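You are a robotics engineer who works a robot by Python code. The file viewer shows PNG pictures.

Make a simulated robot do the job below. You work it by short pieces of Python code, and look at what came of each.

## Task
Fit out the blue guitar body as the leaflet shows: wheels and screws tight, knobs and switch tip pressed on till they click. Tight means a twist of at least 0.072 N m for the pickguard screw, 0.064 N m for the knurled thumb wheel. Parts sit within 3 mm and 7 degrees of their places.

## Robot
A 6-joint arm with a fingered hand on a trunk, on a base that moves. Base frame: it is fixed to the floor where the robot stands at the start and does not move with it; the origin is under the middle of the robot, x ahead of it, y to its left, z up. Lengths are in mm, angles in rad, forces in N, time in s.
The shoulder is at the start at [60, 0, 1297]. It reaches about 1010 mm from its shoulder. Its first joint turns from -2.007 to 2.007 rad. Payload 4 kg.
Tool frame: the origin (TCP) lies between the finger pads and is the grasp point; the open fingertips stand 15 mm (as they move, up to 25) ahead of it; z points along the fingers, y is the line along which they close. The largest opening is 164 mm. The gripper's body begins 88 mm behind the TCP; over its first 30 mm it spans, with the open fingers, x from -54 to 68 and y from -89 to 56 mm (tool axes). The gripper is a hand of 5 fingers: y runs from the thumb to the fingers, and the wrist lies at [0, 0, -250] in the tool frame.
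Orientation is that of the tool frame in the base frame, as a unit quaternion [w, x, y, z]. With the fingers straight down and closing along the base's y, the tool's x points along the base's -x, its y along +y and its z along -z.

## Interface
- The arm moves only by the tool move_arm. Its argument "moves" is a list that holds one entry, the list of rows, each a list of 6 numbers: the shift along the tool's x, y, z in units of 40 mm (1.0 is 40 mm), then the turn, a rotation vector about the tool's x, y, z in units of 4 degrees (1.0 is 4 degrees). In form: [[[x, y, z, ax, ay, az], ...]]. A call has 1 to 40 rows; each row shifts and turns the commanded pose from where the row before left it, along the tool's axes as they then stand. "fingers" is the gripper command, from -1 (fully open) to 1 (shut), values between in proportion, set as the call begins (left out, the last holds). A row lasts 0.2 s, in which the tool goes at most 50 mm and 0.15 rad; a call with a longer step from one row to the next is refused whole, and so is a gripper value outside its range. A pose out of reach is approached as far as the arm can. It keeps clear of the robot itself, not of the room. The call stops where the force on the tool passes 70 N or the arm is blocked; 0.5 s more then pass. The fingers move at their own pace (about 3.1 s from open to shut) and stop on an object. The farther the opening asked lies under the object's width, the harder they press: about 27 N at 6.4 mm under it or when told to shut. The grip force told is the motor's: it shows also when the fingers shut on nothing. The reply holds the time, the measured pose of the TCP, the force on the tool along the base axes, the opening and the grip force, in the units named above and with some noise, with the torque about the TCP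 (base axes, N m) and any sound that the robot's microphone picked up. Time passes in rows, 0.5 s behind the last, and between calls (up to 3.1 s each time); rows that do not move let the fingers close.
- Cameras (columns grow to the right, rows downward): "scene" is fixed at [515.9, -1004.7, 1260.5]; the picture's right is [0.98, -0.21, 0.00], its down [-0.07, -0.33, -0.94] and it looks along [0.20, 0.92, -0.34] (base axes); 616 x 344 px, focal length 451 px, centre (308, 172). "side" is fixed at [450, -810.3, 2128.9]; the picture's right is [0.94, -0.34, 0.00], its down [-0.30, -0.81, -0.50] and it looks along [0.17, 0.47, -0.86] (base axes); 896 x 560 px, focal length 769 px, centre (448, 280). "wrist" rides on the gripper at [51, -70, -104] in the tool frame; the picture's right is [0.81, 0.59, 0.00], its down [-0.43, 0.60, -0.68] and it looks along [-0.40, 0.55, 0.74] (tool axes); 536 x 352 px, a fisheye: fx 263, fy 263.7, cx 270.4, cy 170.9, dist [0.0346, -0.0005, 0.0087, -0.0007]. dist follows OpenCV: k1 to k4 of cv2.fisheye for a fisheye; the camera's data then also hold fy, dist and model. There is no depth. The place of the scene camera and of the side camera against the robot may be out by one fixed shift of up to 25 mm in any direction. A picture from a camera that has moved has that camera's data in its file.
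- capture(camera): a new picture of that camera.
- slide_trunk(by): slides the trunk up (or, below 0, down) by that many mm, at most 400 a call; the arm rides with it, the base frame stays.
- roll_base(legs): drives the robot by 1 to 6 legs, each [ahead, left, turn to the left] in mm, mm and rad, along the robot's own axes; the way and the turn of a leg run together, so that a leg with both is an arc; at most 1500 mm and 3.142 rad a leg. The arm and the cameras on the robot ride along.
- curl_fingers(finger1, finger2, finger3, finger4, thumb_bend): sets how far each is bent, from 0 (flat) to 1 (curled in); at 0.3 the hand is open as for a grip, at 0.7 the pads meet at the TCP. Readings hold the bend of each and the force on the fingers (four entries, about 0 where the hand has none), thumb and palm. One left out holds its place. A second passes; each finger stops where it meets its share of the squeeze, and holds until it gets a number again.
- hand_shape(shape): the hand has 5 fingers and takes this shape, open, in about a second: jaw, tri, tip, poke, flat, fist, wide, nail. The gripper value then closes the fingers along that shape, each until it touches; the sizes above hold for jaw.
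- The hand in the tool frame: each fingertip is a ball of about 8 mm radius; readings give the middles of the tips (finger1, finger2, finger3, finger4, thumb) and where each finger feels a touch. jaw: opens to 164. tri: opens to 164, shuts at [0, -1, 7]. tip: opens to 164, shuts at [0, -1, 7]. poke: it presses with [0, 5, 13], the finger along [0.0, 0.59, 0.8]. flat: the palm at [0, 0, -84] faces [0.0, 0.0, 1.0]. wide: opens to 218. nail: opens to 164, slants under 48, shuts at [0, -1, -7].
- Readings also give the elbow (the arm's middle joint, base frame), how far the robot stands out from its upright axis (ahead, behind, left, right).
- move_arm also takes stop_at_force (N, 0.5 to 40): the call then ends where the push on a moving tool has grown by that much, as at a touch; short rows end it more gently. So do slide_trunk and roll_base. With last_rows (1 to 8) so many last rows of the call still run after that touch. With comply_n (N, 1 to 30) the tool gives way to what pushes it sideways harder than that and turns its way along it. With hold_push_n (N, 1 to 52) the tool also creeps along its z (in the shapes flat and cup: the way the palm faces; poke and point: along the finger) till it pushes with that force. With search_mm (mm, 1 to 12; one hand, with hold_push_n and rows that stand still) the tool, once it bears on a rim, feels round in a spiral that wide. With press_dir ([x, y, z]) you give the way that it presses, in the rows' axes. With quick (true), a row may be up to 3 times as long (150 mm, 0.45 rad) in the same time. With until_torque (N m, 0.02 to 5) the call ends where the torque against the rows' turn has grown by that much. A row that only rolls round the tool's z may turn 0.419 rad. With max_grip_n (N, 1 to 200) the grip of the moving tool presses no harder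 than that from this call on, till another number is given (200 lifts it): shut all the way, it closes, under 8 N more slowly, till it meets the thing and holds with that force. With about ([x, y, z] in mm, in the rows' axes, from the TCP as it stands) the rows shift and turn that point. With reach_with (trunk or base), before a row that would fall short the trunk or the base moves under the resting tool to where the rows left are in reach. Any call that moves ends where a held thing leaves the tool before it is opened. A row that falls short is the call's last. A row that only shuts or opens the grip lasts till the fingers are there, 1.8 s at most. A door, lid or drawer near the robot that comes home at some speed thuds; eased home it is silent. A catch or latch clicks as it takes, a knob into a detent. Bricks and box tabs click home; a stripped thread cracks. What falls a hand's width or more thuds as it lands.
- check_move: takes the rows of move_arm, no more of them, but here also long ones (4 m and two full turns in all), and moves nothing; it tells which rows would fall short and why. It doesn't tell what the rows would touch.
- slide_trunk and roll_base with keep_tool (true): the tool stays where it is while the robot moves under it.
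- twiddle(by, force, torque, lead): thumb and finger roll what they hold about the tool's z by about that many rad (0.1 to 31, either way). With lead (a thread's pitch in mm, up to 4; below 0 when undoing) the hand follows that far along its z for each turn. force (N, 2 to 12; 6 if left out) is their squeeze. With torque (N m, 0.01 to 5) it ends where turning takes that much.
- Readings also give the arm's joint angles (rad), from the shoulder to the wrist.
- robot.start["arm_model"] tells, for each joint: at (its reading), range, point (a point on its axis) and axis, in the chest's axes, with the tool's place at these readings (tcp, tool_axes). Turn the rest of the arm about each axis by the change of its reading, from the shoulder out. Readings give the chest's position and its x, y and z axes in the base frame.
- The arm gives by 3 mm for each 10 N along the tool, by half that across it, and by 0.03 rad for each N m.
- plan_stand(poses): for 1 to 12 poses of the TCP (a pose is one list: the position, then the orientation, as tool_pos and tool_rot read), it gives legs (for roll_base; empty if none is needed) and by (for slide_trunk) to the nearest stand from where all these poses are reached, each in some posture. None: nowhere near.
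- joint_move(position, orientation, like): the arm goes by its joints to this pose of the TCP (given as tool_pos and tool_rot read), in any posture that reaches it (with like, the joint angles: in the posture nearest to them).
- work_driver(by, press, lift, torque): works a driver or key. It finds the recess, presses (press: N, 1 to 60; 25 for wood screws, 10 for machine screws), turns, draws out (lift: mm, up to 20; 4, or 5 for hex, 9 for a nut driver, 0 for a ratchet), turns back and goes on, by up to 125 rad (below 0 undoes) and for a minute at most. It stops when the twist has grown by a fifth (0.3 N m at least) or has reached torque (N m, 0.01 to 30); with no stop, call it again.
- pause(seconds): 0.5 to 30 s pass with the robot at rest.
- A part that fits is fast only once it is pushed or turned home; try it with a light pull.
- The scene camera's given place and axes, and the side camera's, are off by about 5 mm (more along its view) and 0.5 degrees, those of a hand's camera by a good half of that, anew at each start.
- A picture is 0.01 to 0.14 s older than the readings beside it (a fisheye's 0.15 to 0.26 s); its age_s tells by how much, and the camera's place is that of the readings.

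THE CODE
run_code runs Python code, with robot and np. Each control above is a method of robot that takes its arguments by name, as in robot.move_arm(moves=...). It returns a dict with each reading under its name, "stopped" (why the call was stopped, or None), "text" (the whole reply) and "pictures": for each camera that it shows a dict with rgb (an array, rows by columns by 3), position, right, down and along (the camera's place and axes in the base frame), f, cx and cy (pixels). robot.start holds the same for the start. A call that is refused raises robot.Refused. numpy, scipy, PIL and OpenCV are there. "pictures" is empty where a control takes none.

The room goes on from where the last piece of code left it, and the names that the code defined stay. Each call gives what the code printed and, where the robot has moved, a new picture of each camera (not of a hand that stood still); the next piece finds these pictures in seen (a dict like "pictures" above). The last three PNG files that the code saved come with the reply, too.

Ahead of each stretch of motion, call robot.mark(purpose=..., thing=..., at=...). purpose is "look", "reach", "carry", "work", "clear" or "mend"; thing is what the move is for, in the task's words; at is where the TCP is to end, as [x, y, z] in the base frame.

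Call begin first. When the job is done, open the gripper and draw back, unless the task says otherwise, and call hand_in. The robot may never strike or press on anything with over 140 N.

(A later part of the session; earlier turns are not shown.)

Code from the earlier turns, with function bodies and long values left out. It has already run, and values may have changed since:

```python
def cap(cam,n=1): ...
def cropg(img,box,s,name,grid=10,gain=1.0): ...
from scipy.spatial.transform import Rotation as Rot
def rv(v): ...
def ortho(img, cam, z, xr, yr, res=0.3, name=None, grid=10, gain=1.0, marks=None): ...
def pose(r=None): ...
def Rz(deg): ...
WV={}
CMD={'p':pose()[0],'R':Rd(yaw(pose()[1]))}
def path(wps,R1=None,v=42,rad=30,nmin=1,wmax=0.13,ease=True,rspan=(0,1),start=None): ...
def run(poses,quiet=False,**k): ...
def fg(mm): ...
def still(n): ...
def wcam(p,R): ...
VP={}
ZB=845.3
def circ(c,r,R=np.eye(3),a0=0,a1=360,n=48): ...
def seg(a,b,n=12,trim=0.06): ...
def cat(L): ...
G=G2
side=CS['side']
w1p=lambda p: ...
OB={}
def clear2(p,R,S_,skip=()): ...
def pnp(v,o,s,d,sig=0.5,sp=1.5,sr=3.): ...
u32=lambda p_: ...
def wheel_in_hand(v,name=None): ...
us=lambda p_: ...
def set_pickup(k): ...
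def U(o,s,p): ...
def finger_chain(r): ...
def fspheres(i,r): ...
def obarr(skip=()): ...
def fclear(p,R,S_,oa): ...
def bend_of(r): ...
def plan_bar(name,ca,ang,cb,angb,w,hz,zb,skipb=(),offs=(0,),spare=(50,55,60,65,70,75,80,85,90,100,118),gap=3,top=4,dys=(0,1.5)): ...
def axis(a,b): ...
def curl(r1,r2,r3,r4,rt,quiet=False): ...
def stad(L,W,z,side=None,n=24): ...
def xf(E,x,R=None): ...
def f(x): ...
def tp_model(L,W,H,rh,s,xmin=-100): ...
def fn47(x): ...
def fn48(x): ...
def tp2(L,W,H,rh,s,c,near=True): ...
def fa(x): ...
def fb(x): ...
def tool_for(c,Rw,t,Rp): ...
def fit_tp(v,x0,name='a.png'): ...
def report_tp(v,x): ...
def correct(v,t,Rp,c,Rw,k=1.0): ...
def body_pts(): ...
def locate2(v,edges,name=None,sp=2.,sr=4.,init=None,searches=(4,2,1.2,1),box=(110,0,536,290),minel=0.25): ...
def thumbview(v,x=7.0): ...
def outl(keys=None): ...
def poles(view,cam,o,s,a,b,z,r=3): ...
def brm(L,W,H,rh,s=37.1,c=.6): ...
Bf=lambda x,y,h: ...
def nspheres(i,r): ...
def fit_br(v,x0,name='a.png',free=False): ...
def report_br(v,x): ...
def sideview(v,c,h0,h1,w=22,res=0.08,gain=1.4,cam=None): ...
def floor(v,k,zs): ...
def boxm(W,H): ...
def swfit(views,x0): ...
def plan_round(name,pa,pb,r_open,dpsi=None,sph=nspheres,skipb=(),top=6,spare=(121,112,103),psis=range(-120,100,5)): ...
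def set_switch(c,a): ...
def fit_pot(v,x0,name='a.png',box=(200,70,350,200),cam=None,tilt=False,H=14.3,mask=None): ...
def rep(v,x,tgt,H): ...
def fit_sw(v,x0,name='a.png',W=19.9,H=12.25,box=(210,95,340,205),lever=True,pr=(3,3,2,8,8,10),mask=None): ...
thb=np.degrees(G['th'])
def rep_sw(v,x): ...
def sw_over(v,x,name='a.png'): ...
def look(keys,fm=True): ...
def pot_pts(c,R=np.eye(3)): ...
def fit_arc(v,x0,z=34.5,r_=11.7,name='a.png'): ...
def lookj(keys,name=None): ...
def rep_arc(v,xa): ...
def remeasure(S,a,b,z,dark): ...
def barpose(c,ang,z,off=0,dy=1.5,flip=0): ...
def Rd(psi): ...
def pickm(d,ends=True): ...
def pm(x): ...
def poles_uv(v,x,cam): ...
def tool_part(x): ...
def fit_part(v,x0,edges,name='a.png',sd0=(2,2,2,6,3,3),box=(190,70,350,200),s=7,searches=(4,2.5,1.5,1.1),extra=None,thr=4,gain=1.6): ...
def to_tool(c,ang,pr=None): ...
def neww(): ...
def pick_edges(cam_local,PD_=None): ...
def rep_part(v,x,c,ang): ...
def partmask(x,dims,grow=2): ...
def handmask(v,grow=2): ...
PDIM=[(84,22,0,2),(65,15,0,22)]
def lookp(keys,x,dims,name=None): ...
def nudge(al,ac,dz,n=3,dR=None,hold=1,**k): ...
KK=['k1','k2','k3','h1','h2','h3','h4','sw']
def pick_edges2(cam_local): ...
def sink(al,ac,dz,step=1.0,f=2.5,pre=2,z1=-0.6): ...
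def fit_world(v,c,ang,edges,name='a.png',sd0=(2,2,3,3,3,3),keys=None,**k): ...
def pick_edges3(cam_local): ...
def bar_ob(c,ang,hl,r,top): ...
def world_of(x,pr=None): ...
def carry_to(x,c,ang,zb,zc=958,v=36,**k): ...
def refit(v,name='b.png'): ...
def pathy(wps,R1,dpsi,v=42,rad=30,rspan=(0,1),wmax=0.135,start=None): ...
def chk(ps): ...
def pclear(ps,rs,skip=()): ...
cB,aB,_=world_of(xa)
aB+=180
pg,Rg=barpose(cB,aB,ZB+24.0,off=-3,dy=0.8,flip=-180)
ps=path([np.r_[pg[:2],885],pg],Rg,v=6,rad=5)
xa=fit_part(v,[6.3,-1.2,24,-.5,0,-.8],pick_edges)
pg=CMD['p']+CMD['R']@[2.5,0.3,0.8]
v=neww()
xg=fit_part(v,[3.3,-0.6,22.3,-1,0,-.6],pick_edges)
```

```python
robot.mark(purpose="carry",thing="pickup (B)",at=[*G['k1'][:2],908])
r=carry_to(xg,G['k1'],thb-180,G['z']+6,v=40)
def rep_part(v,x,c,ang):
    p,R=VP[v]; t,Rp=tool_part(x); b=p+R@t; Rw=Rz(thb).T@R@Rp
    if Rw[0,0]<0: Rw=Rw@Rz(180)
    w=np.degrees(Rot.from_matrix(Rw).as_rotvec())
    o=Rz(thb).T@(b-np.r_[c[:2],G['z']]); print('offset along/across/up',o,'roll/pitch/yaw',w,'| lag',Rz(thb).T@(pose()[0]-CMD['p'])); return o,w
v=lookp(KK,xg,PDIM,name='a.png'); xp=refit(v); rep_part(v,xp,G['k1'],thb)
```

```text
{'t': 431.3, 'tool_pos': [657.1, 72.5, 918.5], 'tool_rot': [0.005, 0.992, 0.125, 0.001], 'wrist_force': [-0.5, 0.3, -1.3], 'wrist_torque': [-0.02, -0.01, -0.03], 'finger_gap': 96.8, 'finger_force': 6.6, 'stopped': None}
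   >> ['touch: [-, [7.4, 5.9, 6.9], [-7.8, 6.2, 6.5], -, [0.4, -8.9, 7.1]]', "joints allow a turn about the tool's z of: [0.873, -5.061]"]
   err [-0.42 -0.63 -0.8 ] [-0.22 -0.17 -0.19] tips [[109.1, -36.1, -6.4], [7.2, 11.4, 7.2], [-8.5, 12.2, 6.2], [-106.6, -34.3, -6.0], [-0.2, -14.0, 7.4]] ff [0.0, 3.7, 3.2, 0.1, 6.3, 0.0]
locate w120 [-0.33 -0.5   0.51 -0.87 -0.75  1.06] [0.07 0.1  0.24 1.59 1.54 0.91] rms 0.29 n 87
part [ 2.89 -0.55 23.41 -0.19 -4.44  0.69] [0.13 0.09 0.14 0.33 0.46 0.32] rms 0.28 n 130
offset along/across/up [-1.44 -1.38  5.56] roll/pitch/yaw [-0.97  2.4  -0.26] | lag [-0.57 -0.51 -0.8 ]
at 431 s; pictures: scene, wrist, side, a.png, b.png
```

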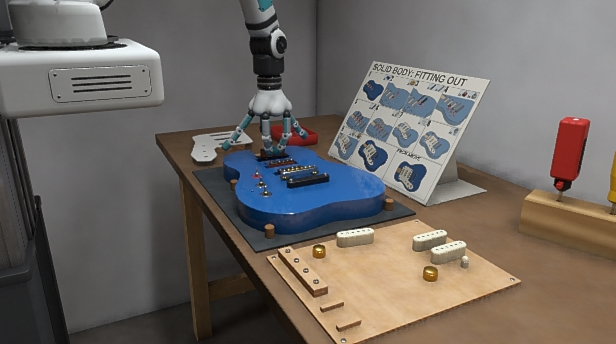

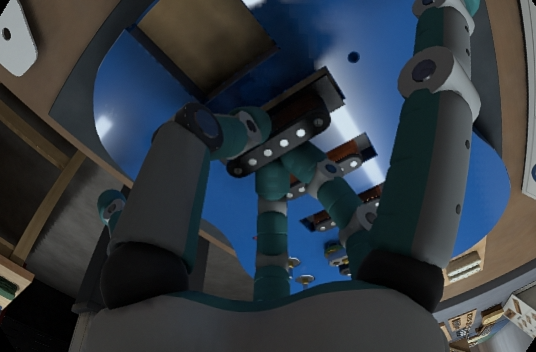

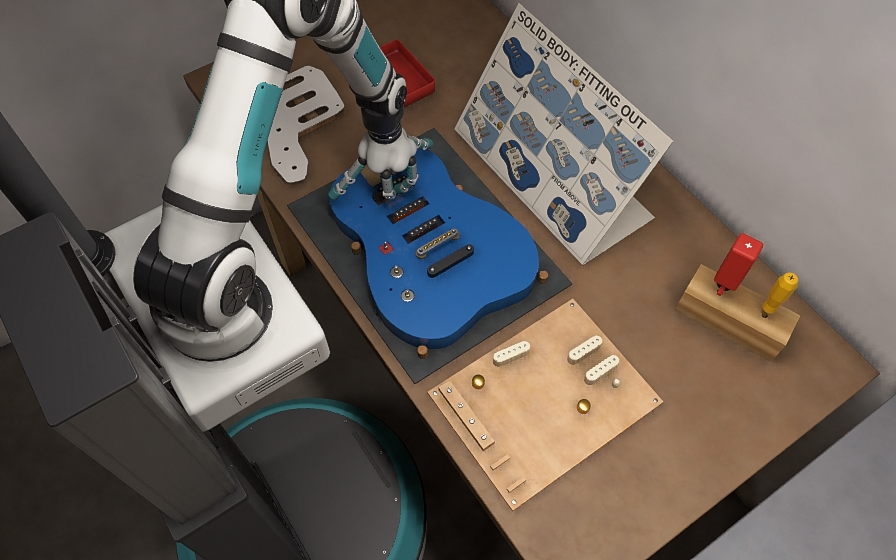

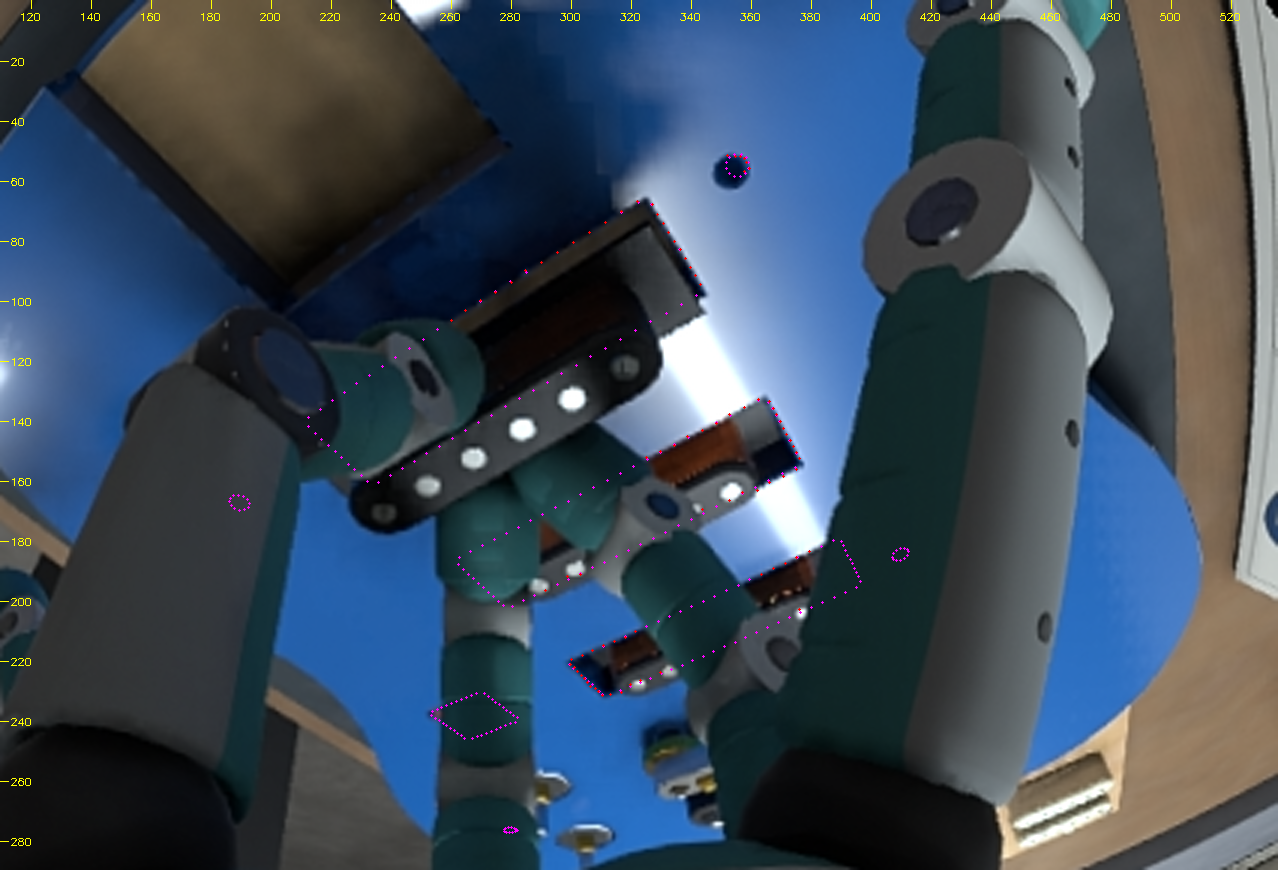

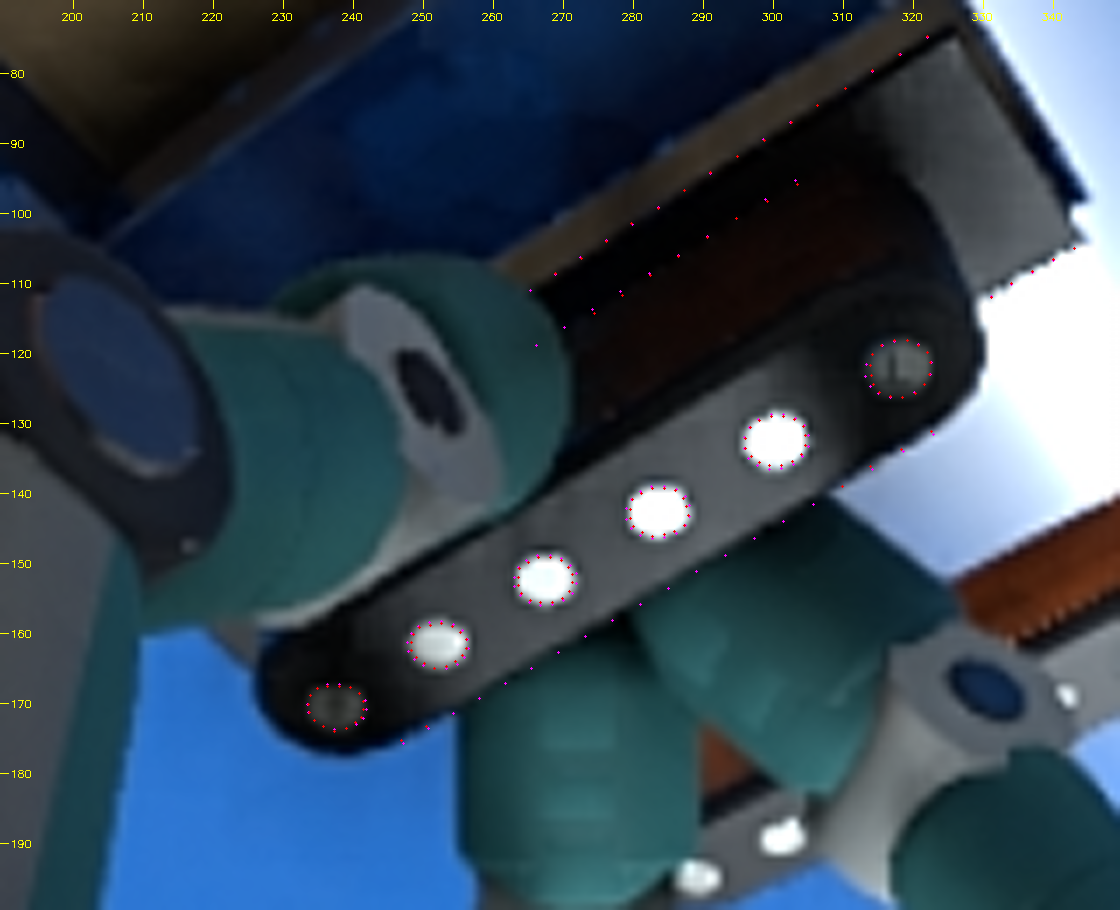

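```python
KK2=['k1','k2','k3','h1','h3','h4','sw']
def nudge2(x,al,ac,dz,dR,n=4,hold=2,**k):
    """shift the held part and turn it about its own origin"""
    t,_=tool_part(x); Q=Rz(thb)@rv(np.radians(dR))@Rz(thb).T; R1=Q@CMD['R']; p1=CMD['p']+Rz(thb)@[al,ac,dz]+CMD['R']@t-R1@t
    ps=path([p1],R1,v=50,nmin=n,ease=False); return run(ps+[ps[-1]]*hold,**k)
r=nudge2(xp,1.0,1.0,-3.5,[0.7,-2.0,0.2],stop_at_force=3)
v=lookp(KK2,xp,PDIM); xp=fit_part(v,xp,pick_edges2,sd0=(.4,.4,.2,2,2,2),searches=(2,1.5,1.1)); o,w=rep_part(v,xp,G['k1'],thb)
```

```text
{'t': 432.6, 'tool_pos': [658.2, 73.9, 915.3], 'tool_rot': [-0.002, 0.992, 0.127, 0.018], 'wrist_force': [-0.2, 0.2, -1.4], 'wrist_torque': [0.03, 0.01, 0.03], 'finger_gap': 96.9, 'finger_force': 7.4, 'stopped': None}
   >> ['mean force: [0.36, -0.07, -1.05]', 'touch: [-, [6.2, 6.1, 6.6], [-8.2, 5.7, 6.7], -, [-0.1, -9.2, 6.8]]', "joints allow a turn about the tool's z of: [0.873, -5.061]"]
   err [ 0.67  0.04 -0.37] [-0.35 -0.23 -0.16] tips [[109.1, -36.1, -6.4], [7.2, 11.4, 7.2], [-8.5, 12.2, 6.2], [-106.6, -34.3, -6.0], [-0.2, -14.0, 7.4]] ff [0.0, 3.7, 3.3, 0.0, 6.2, 0.0]
locate w121 [-0.33 -0.72 -0.94  0.84  0.41  1.55] [0.14 0.2  0.28 1.61 1.67 1.43] rms 0.27 n 57
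part [ 2.84 -0.48 23.44 -0.65 -4.59  0.81] [0.14 0.09 0.15 0.36 0.48 0.33] rms 0.28 n 127
offset along/across/up [ 0.61 -0.27  0.93] roll/pitch/yaw [-0.35  0.56 -0.21] | lag [ 0.66 -0.13 -0.37]
at 433 s; pictures: scene, wrist, side, a.png
```

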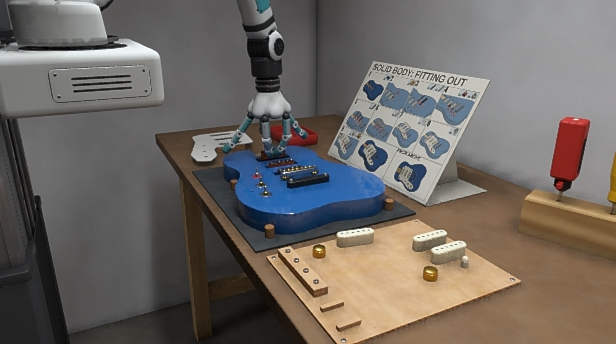

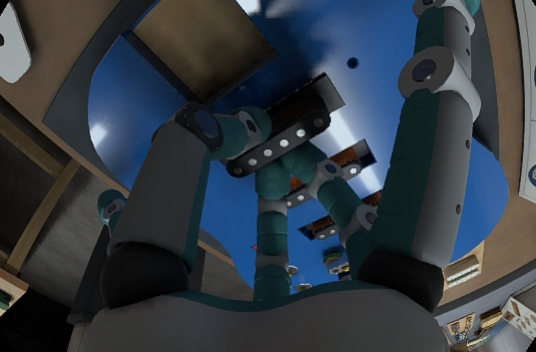

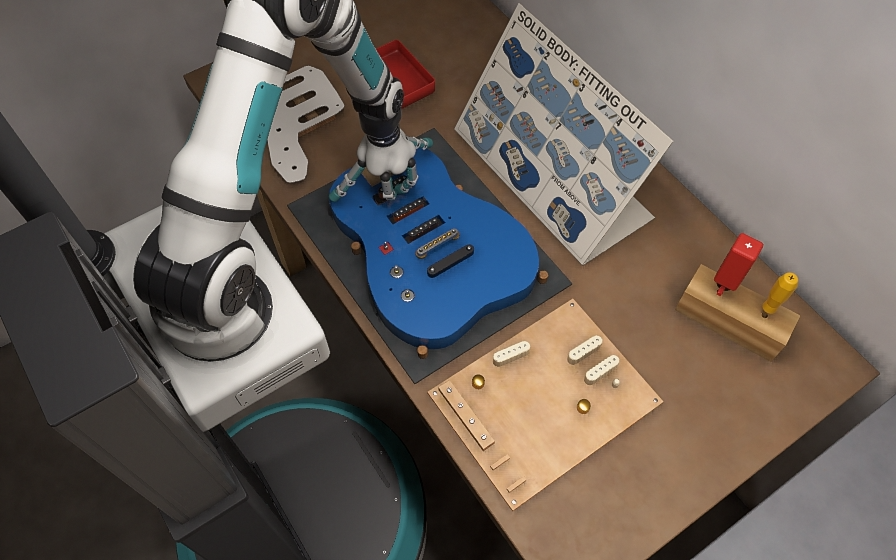

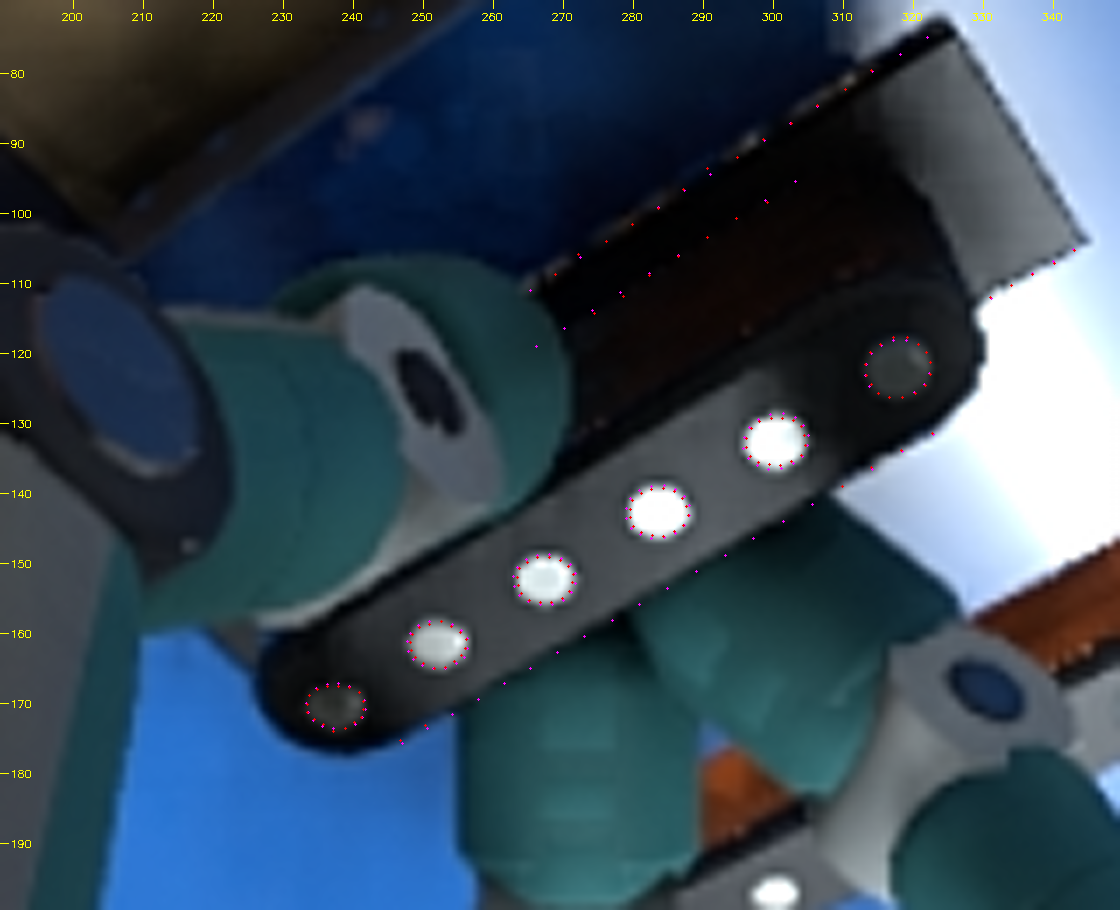

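```python
r=sink(-1.0,0.0,-5.5,pre=2,z1=-0.4,f=3)
v=lookp(KK2,xp,PDIM); xp=fit_part(v,xp,pick_edges3,sd0=(.5,.5,.5,2,4,2),searches=(2.5,1.5,1.1)); o,w=rep_part(v,xp,G['k1'],thb)
```

```text
{'t': 434.6, 'tool_pos': [656.7, 73.3, 909.5], 'tool_rot': [-0.002, 0.992, 0.126, 0.018], 'wrist_force': [-0.3, 0.3, -1.0], 'wrist_torque': [-0.01, -0.01, -0.02], 'finger_gap': 96.9, 'finger_force': 6.7, 'stopped': None}
   >> ['touch: [-, [6.9, 6.2, 7.4], [-6.8, 7.3, 5.9], -, [0.2, -8.8, 7.5]]', "joints allow a turn about the tool's z of: [0.873, -5.061]"]
   err [ 0.14 -0.31 -0.67] [-0.35 -0.23 -0.28] tips [[109.4, -36.6, -8.2], [7.2, 11.4, 7.2], [-8.5, 12.2, 6.2], [-106.6, -34.3, -6.0], [-0.2, -14.0, 7.4]] ff [0.0, 3.6, 3.3, 0.0, 6.5, 0.0]
locate w122 [ 0.23 -1.34  0.06 -1.15  0.66  1.96] [0.11 0.21 0.27 1.56 1.67 1.14] rms 0.25 n 59
part [ 2.45 -0.92 23.87  2.74 -5.95  1.5 ] [0.23 0.27 0.26 0.99 0.7  0.48] rms 0.27 n 102
offset along/across/up [-1.   -0.83 -4.32] roll/pitch/yaw [ 1.49  1.39 -0.66] | lag [ 0.06 -0.34 -0.67]
at 435 s; pictures: scene, wrist, side, a.png
```

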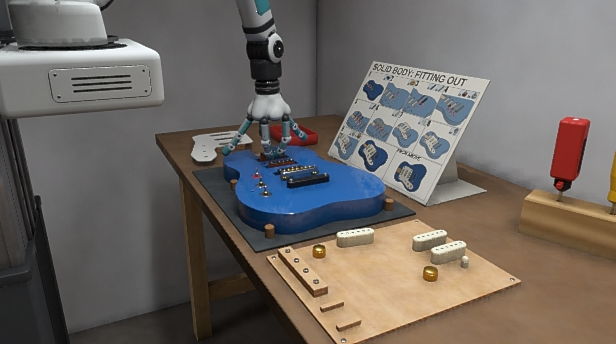

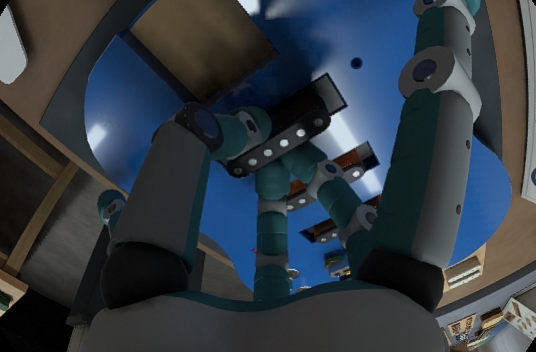

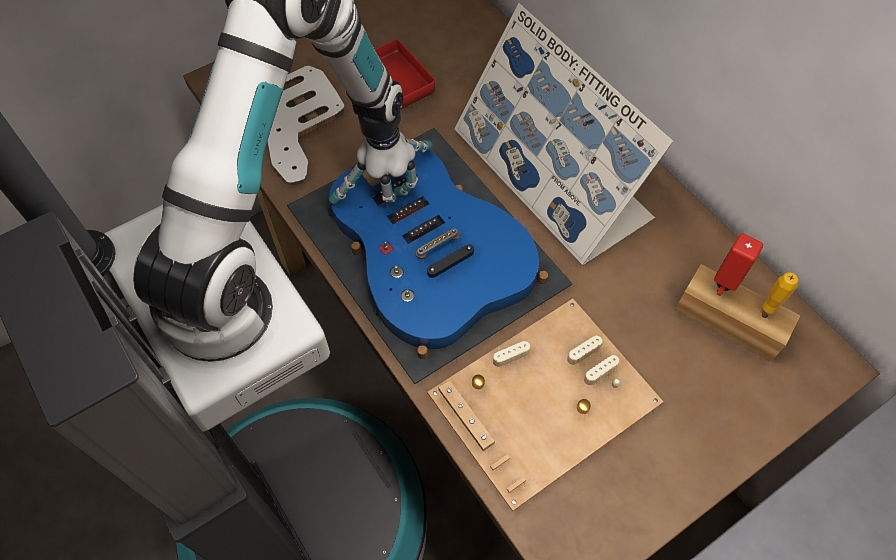

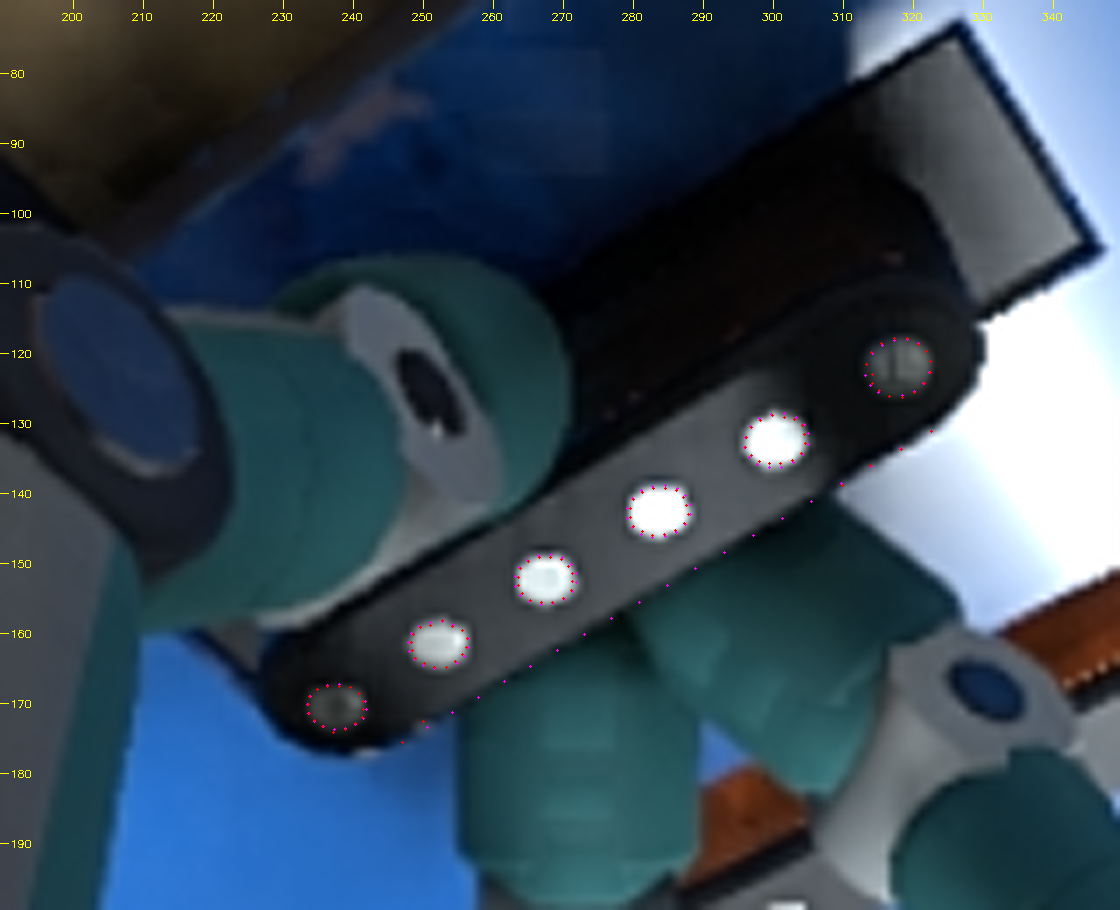

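```python
r=sink(0,0,-1.8,pre=1,z1=-0.9,f=3)
robot.mark(purpose="clear",thing="pickup (B)",at=(CMD['p']+[0,0,40]).tolist())
r=run(still(3),fingers=fg(24))
v=neww(); x=fit_world(v,np.r_[G['k1'][:2],G['z']-13],thb-180,pick_edges3,keys=KK2,sd0=(1,1,3,1,3,3))
OB.pop('pickB'); OB['pk1']=bar_ob(G['k1'],thb,26,7.5,900)
c1,a1=axis('c11','c12')
pg,Rg=barpose(c1,a1,ZB+25.5,off=0,dy=1.5,flip=-180)
p0=CMD['p'].copy()
ps=[(p0+[0,0,6],CMD['R']),(p0+[0,0,24],CMD['R'])]
ps+=path([np.r_[p0[:2],958],np.r_[pg[:2],955],pg+[0,0,26]],Rg,v=42,rad=25,start=ps[-1])+[(pg+[0,0,22],Rg)]*2
print(len(ps),pclear(ps,(119,26,26,119,26)))
```

```text
{'t': 435.4, 'tool_pos': [656.7, 73.3, 908.0], 'tool_rot': [-0.002, 0.992, 0.126, 0.018], 'wrist_force': [-1.0, 0.3, -0.5], 'wrist_torque': [0.01, 0.0, -0.01], 'finger_gap': 97.0, 'finger_force': 6.8, 'stopped': None}
   >> ['touch: [-, [7.4, 6.7, 6.7], [-6.3, 7.3, 6.4], -, [-0.3, -9.1, 6.8]]', "joints allow a turn about the tool's z of: [0.873, -5.061]"]
   err [ 0.14 -0.31 -0.37] [-0.35 -0.23 -0.28] tips [[109.4, -36.6, -8.2], [7.2, 11.4, 7.2], [-8.5, 12.2, 6.2], [-106.6, -34.3, -6.0], [-0.2, -14.0, 7.4]] ff [0.1, 3.7, 3.3, 0.0, 6.3, 0.1]
{'t': 437.0, 'tool_pos': [657.1, 73.5, 907.9], 'tool_rot': [-0.002, 0.992, 0.126, 0.018], 'wrist_force': [-1.0, 0.4, 0.3], 'wrist_torque': [-0.01, -0.01, 0.01], 'finger_gap': 22.9, 'finger_force': 0.0, 'stopped': None}
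   >> ['mean force: [-0.07, -0.07, -0.3]', "joints allow a turn about the tool's z of: [0.873, -5.061]"]
   err [ 0.54 -0.11 -0.47] [-0.35 -0.23 -0.28] tips [[113.1, -36.3, -10.4], [10.9, 16.0, 7.1], [-12.7, 17.5, 6.9], [-111.7, -35.9, -10.7], [0.3, -20.0, 6.9]] ff [0.0, 0.0, 0.0, 0.1, 0.1, 0.0]
locate w123 [ 0.52 -2.24 -1.19 -6.38  0.17 -1.75] [0.09 0.17 0.17 1.17 1.53 1.09] rms 0.30 n 75
part [ 1.19 -0.76 32.83  4.25 -6.83  3.19] [0.35 0.31 0.4  0.77 1.03 0.66] rms 0.33 n 116
offset along/across/up [ -1.47  -2.03 -16.17] roll/pitch/yaw [ 2.08  1.93 -1.84] | lag [ 0.49 -0.24 -0.47]
18 [(7.2, 'pk1'), (20.2, 'pk1'), (29.2, 'pk1'), (42.4, 'pk2'), (44.1, 'pk2'), (36.6, 'bridgep'), (26.5, 'bridgep'), (26.8, 'bridgep'), (37.5, 'tailp'), (43.2, 'tailp'), (50.7, 'body'), (50.4, 'body'), (62.2, 'body'), (46.0, 'cover1'), (23.1, 'cover1'), (16.0, 'cover1'), (12.6, 'cover1'), (12.6, 'cover1')]
at 437 s; pictures: scene, wrist, side, a.png
```

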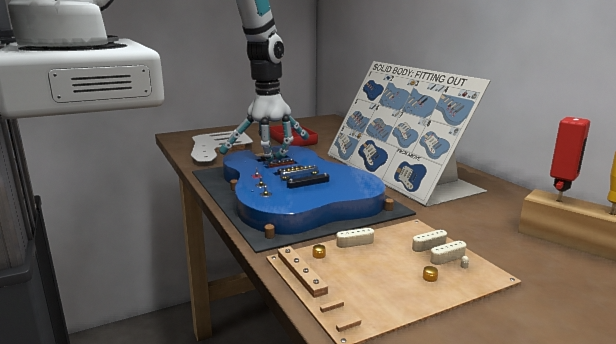

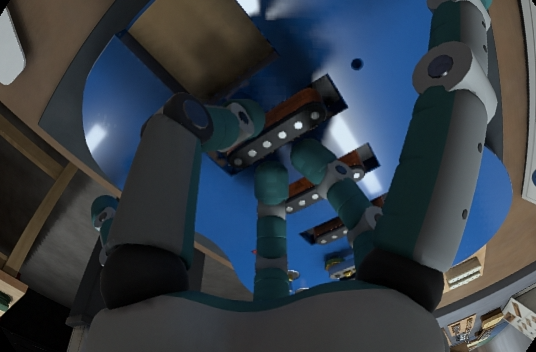

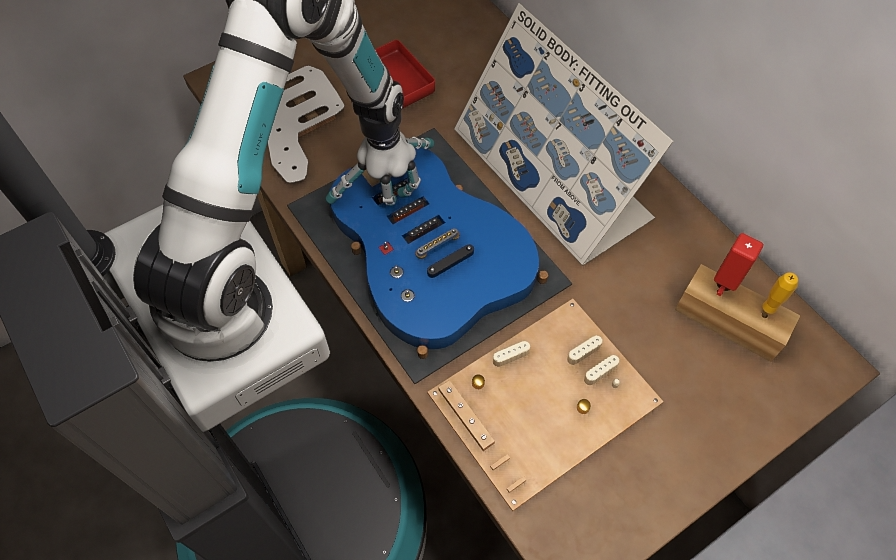

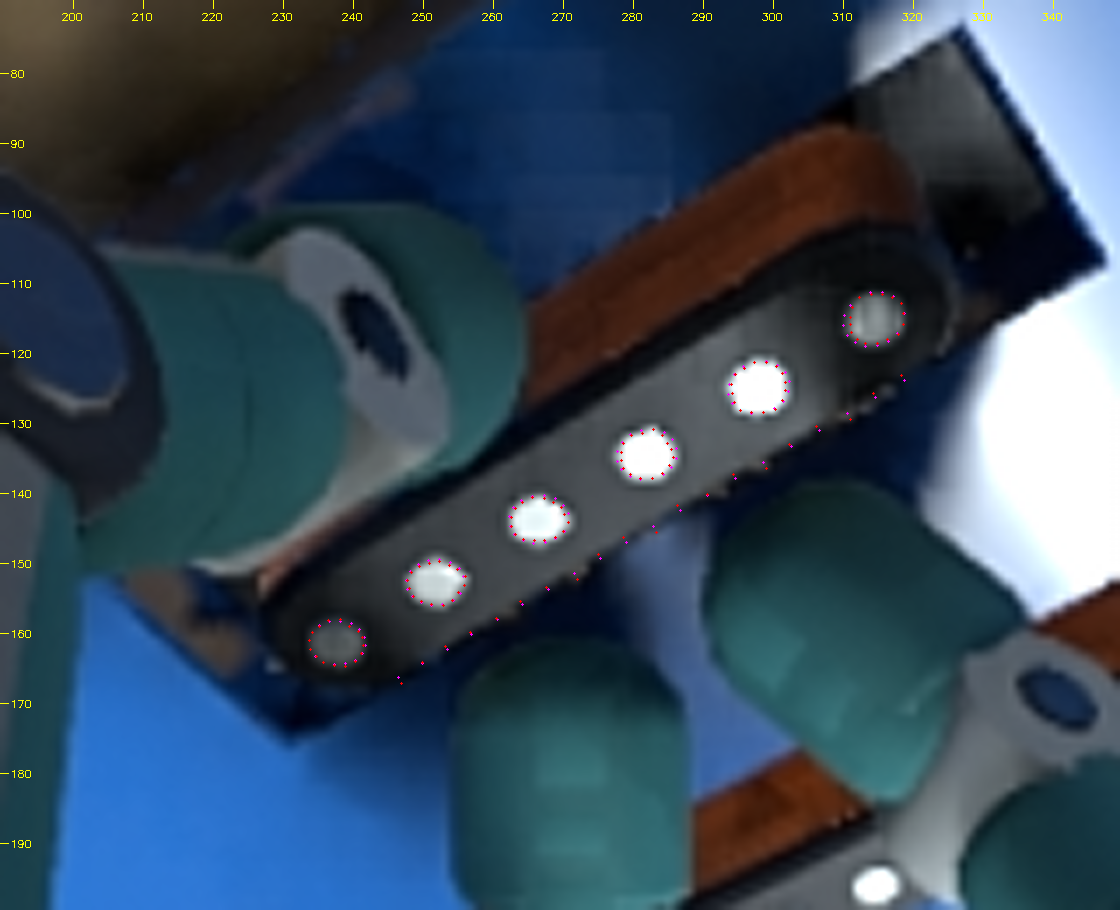

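```python
robot.mark(purpose="reach",thing="pickup cover (1)",at=pg.tolist())
r=run(ps,fingers=fg(35))
v=neww(); cropg(WV[v]['f32'],(190,30,350,170),7,'a.png',gain=1.0)
S=cap('side',12); ortho(S['f32'],side,899,(590,760),(-70,120),res=0.2,name='b.png',grid=20,gain=1.5,marks=[np.r_[G[k][:2]]+Rz(thb)[:2,0]*t for k in ('k1','k2','k3') for t in (-26,26)]);
```

```text
{'t': 441.6, 'tool_pos': [751.2, -317.2, 893.1], 'tool_rot': [0.001, 1.0, 0.031, 0.002], 'wrist_force': [0.1, 0.0, 0.3], 'wrist_torque': [-0.01, 0.01, -0.01], 'finger_gap': 33.2, 'finger_force': 0.0, 'stopped': None}
   >> ["joints allow a turn about the tool's z of: [1.571, -4.363]"]
   err [-2.74 -1.3   0.3 ] [-0.11 -0.23 -0.02] tips [[113.1, -36.3, -10.4], [15.3, 20.4, 6.6], [-15.0, 20.2, 7.1], [-112.1, -37.7, -11.3], [0.9, -25.7, 7.2]] ff [0.0, 0.1, 0.1, 0.0, 0.0, 0.1]
at 442 s; pictures: scene, wrist, side, a.png, b.png
```

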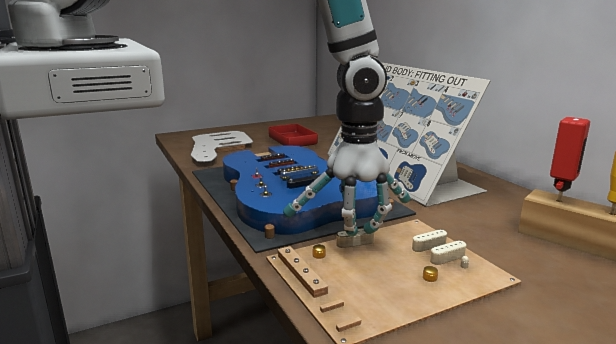

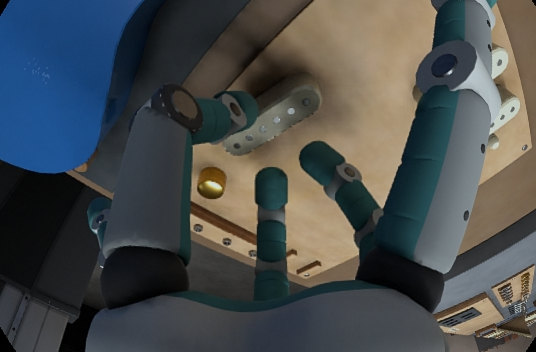

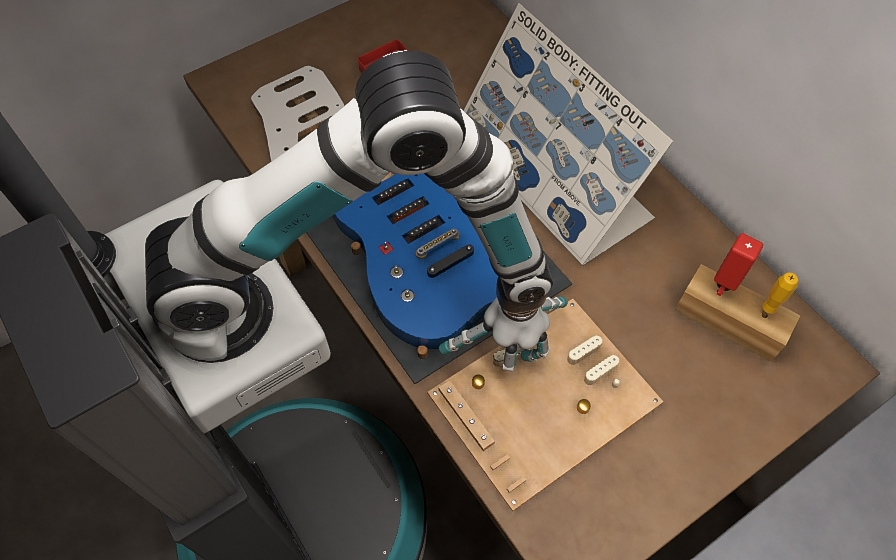

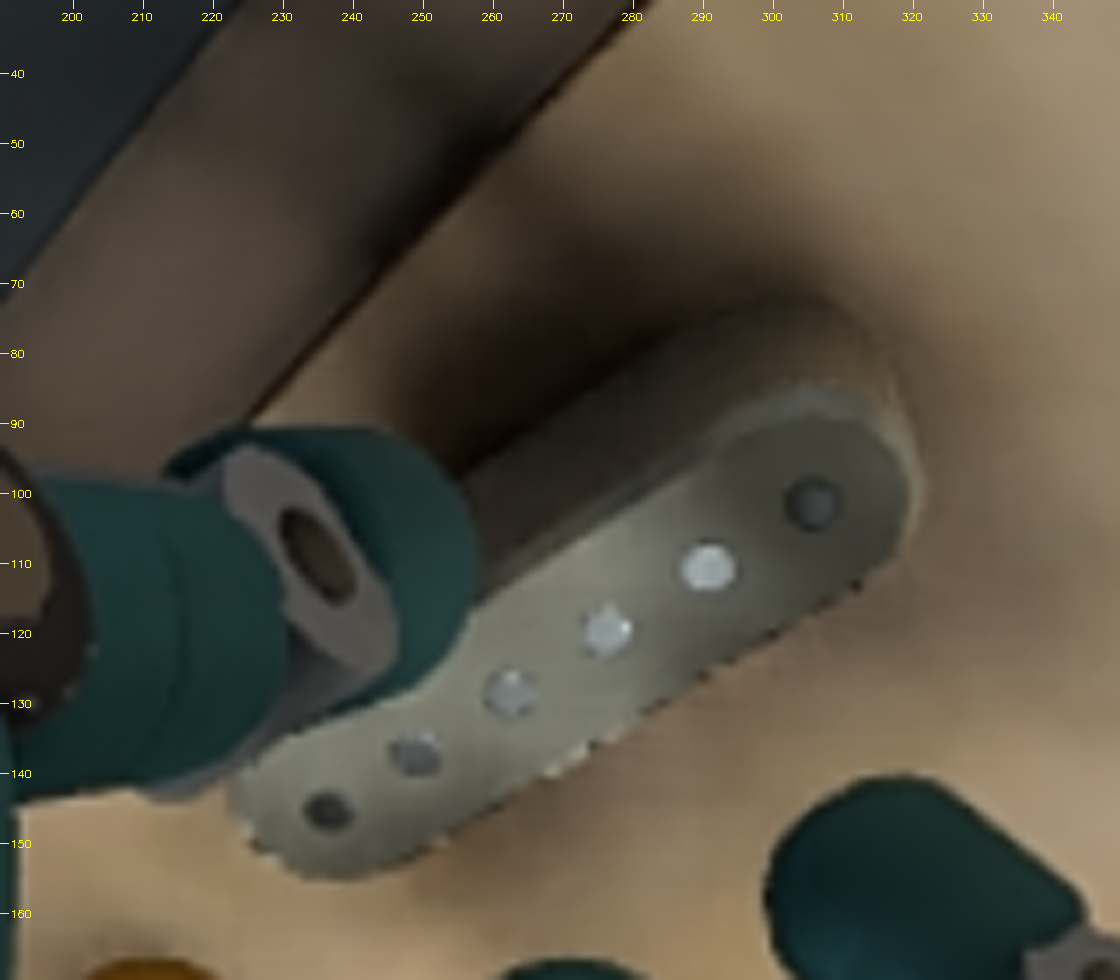

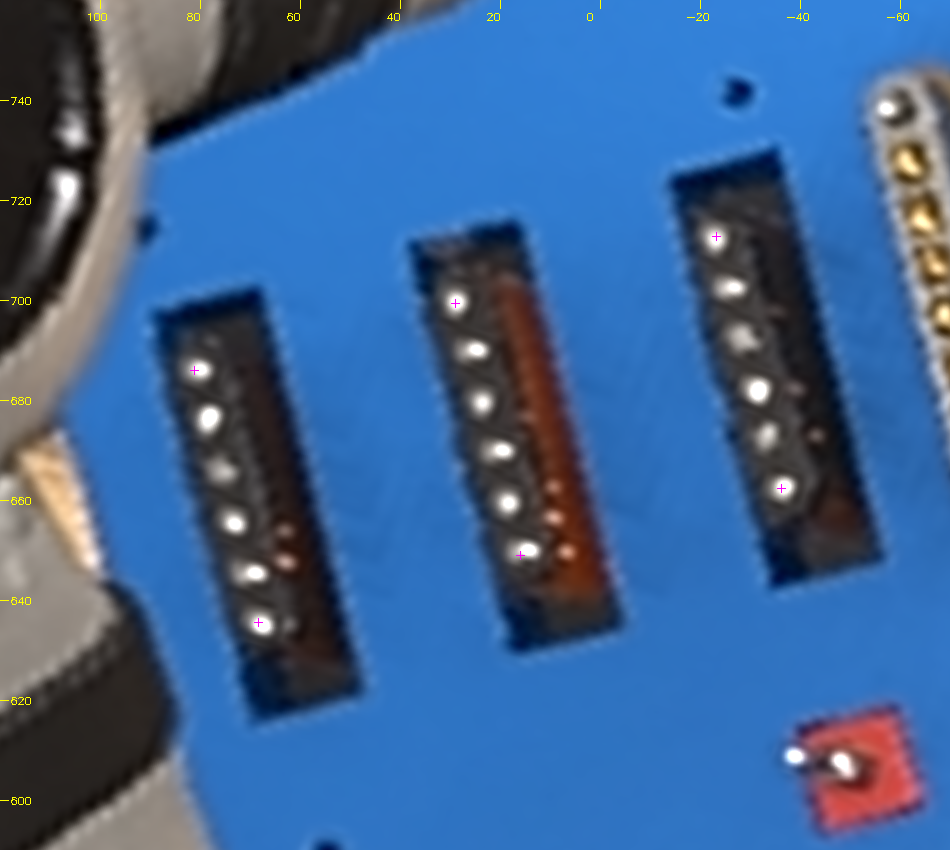

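```python
cam=wcam(*pose()); uvs=[U((190,30),7,p) for p in ((814,503),(708,566),(607,630),(511,692),(416,753),(327,811))]
P6=np.array([cam.onz(u,868.15) for u in uvs]); e=P6[0]-P6[-1]; print(P6.mean(0),np.linalg.norm(e),np.degrees(np.arctan2(e[1],e[0])))
c1=np.r_[P6.mean(0)[:2],ZB]; a1=np.degrees(np.arctan2(e[1],e[0]))
CD=np.array([71,19.5,21.5,23,17.5])
def cover_edges(cam_local,CD_=None,bottom=True):
    l2,w2,h,hp,wt=CD if CD_ is None else CD_; hh=l2/2-w2/2; cy,cx=np.sign(cam_local[1]),np.sign(cam_local[0])
    E=[seg([-hh,-cy*w2/2,h],[hh,-cy*w2/2,h],20,0)]
    a0=(90 if cx>0 else -90); 
    E+=[circ([-cx*hh,0,h],w2/2,a0=(90 if cy<0 else 180) if cx>0 else (0 if cy<0 else -90),a1=(180 if cy<0 else 270) if cx>0 else (90 if cy<0 else 0),n=8)]
    if bottom:
        E+=[seg([-hh,cy*w2/2,0],[hh,cy*w2/2,0],20,0)]
        am=np.degrees(np.arctan2(cam_local[1],cam_local[0]-cx*hh)); E+=[circ([cx*hh,0,0],w2/2,a0=am-25,a1=am+80,n=10) if cx*cy<0 else circ([cx*hh,0,0],w2/2,a0=am-80,a1=am+25,n=10)]
    E+=[circ([t_,0,hp],2.4,n=12) for t_ in np.linspace(-26,26,6)]
    return cat(E)
xa=fit_part(v,to_tool(c1,a1-180),cover_edges,box=(190,40,350,170),gain=1.3); vh=v
```

```text
[ 752.17 -314.82  868.15] 52.07391395802096 4.056745296059796
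part [ 0.91 -2.66 47.59  1.67  0.33 -1.39] [0.12 0.11 0.21 0.44 0.39 0.27] rms 0.33 n 123
at 442 s; pictures: a.png
```

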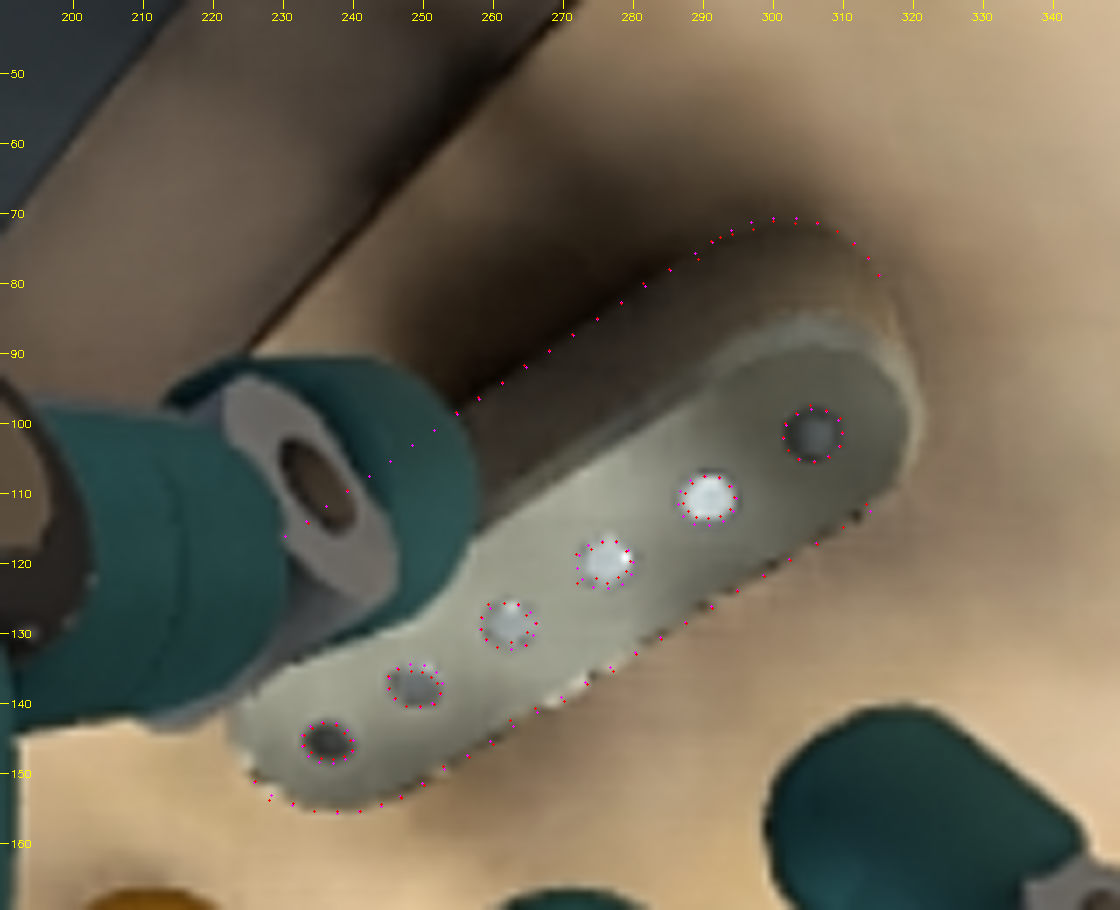

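```python
pg,Rg=barpose(c1,a1,ZB+25.3,off=0,dy=1.0,flip=-180)
ps=path([np.r_[pg[:2],885],pg],Rg,v=6,rad=5)
r=run(ps+[ps[-1]])
v=neww(); x0=to_tool(c1,a1-180); print(x0); xa=fit_part(v,x0+[0,0,-1,0,0,0],cover_edges,gain=1.3)
```

```text
{'t': 443.0, 'tool_pos': [751.0, -316.9, 872.6], 'tool_rot': [0.001, 0.999, 0.035, 0.001], 'wrist_force': [0.7, 0.7, -0.1], 'wrist_torque': [0.02, 0.0, -0.01], 'finger_gap': 33.2, 'finger_force': 0.1, 'stopped': None}
   >> ["joints allow a turn about the tool's z of: [1.571, -4.363]"]
   err [-1.24 -1.08  2.  ] [-0.11 -0.12 -0.04] tips [[113.1, -36.3, -10.4], [15.3, 20.4, 6.6], [-15.0, 20.2, 7.1], [-112.1, -37.7, -11.3], [0.9, -25.7, 7.2]] ff [0.1, 0.1, 0.0, 0.0, 0.1, 0.1]
[ 1.26 -2.05 27.3   0.21 -0.19 -0.08]
part [ 2.47 -1.84 26.15  1.55  1.43 -1.29] [0.11 0.1  0.17 0.42 0.34 0.25] rms 0.31 n 124
at 443 s; pictures: scene, wrist, side, a.png
```

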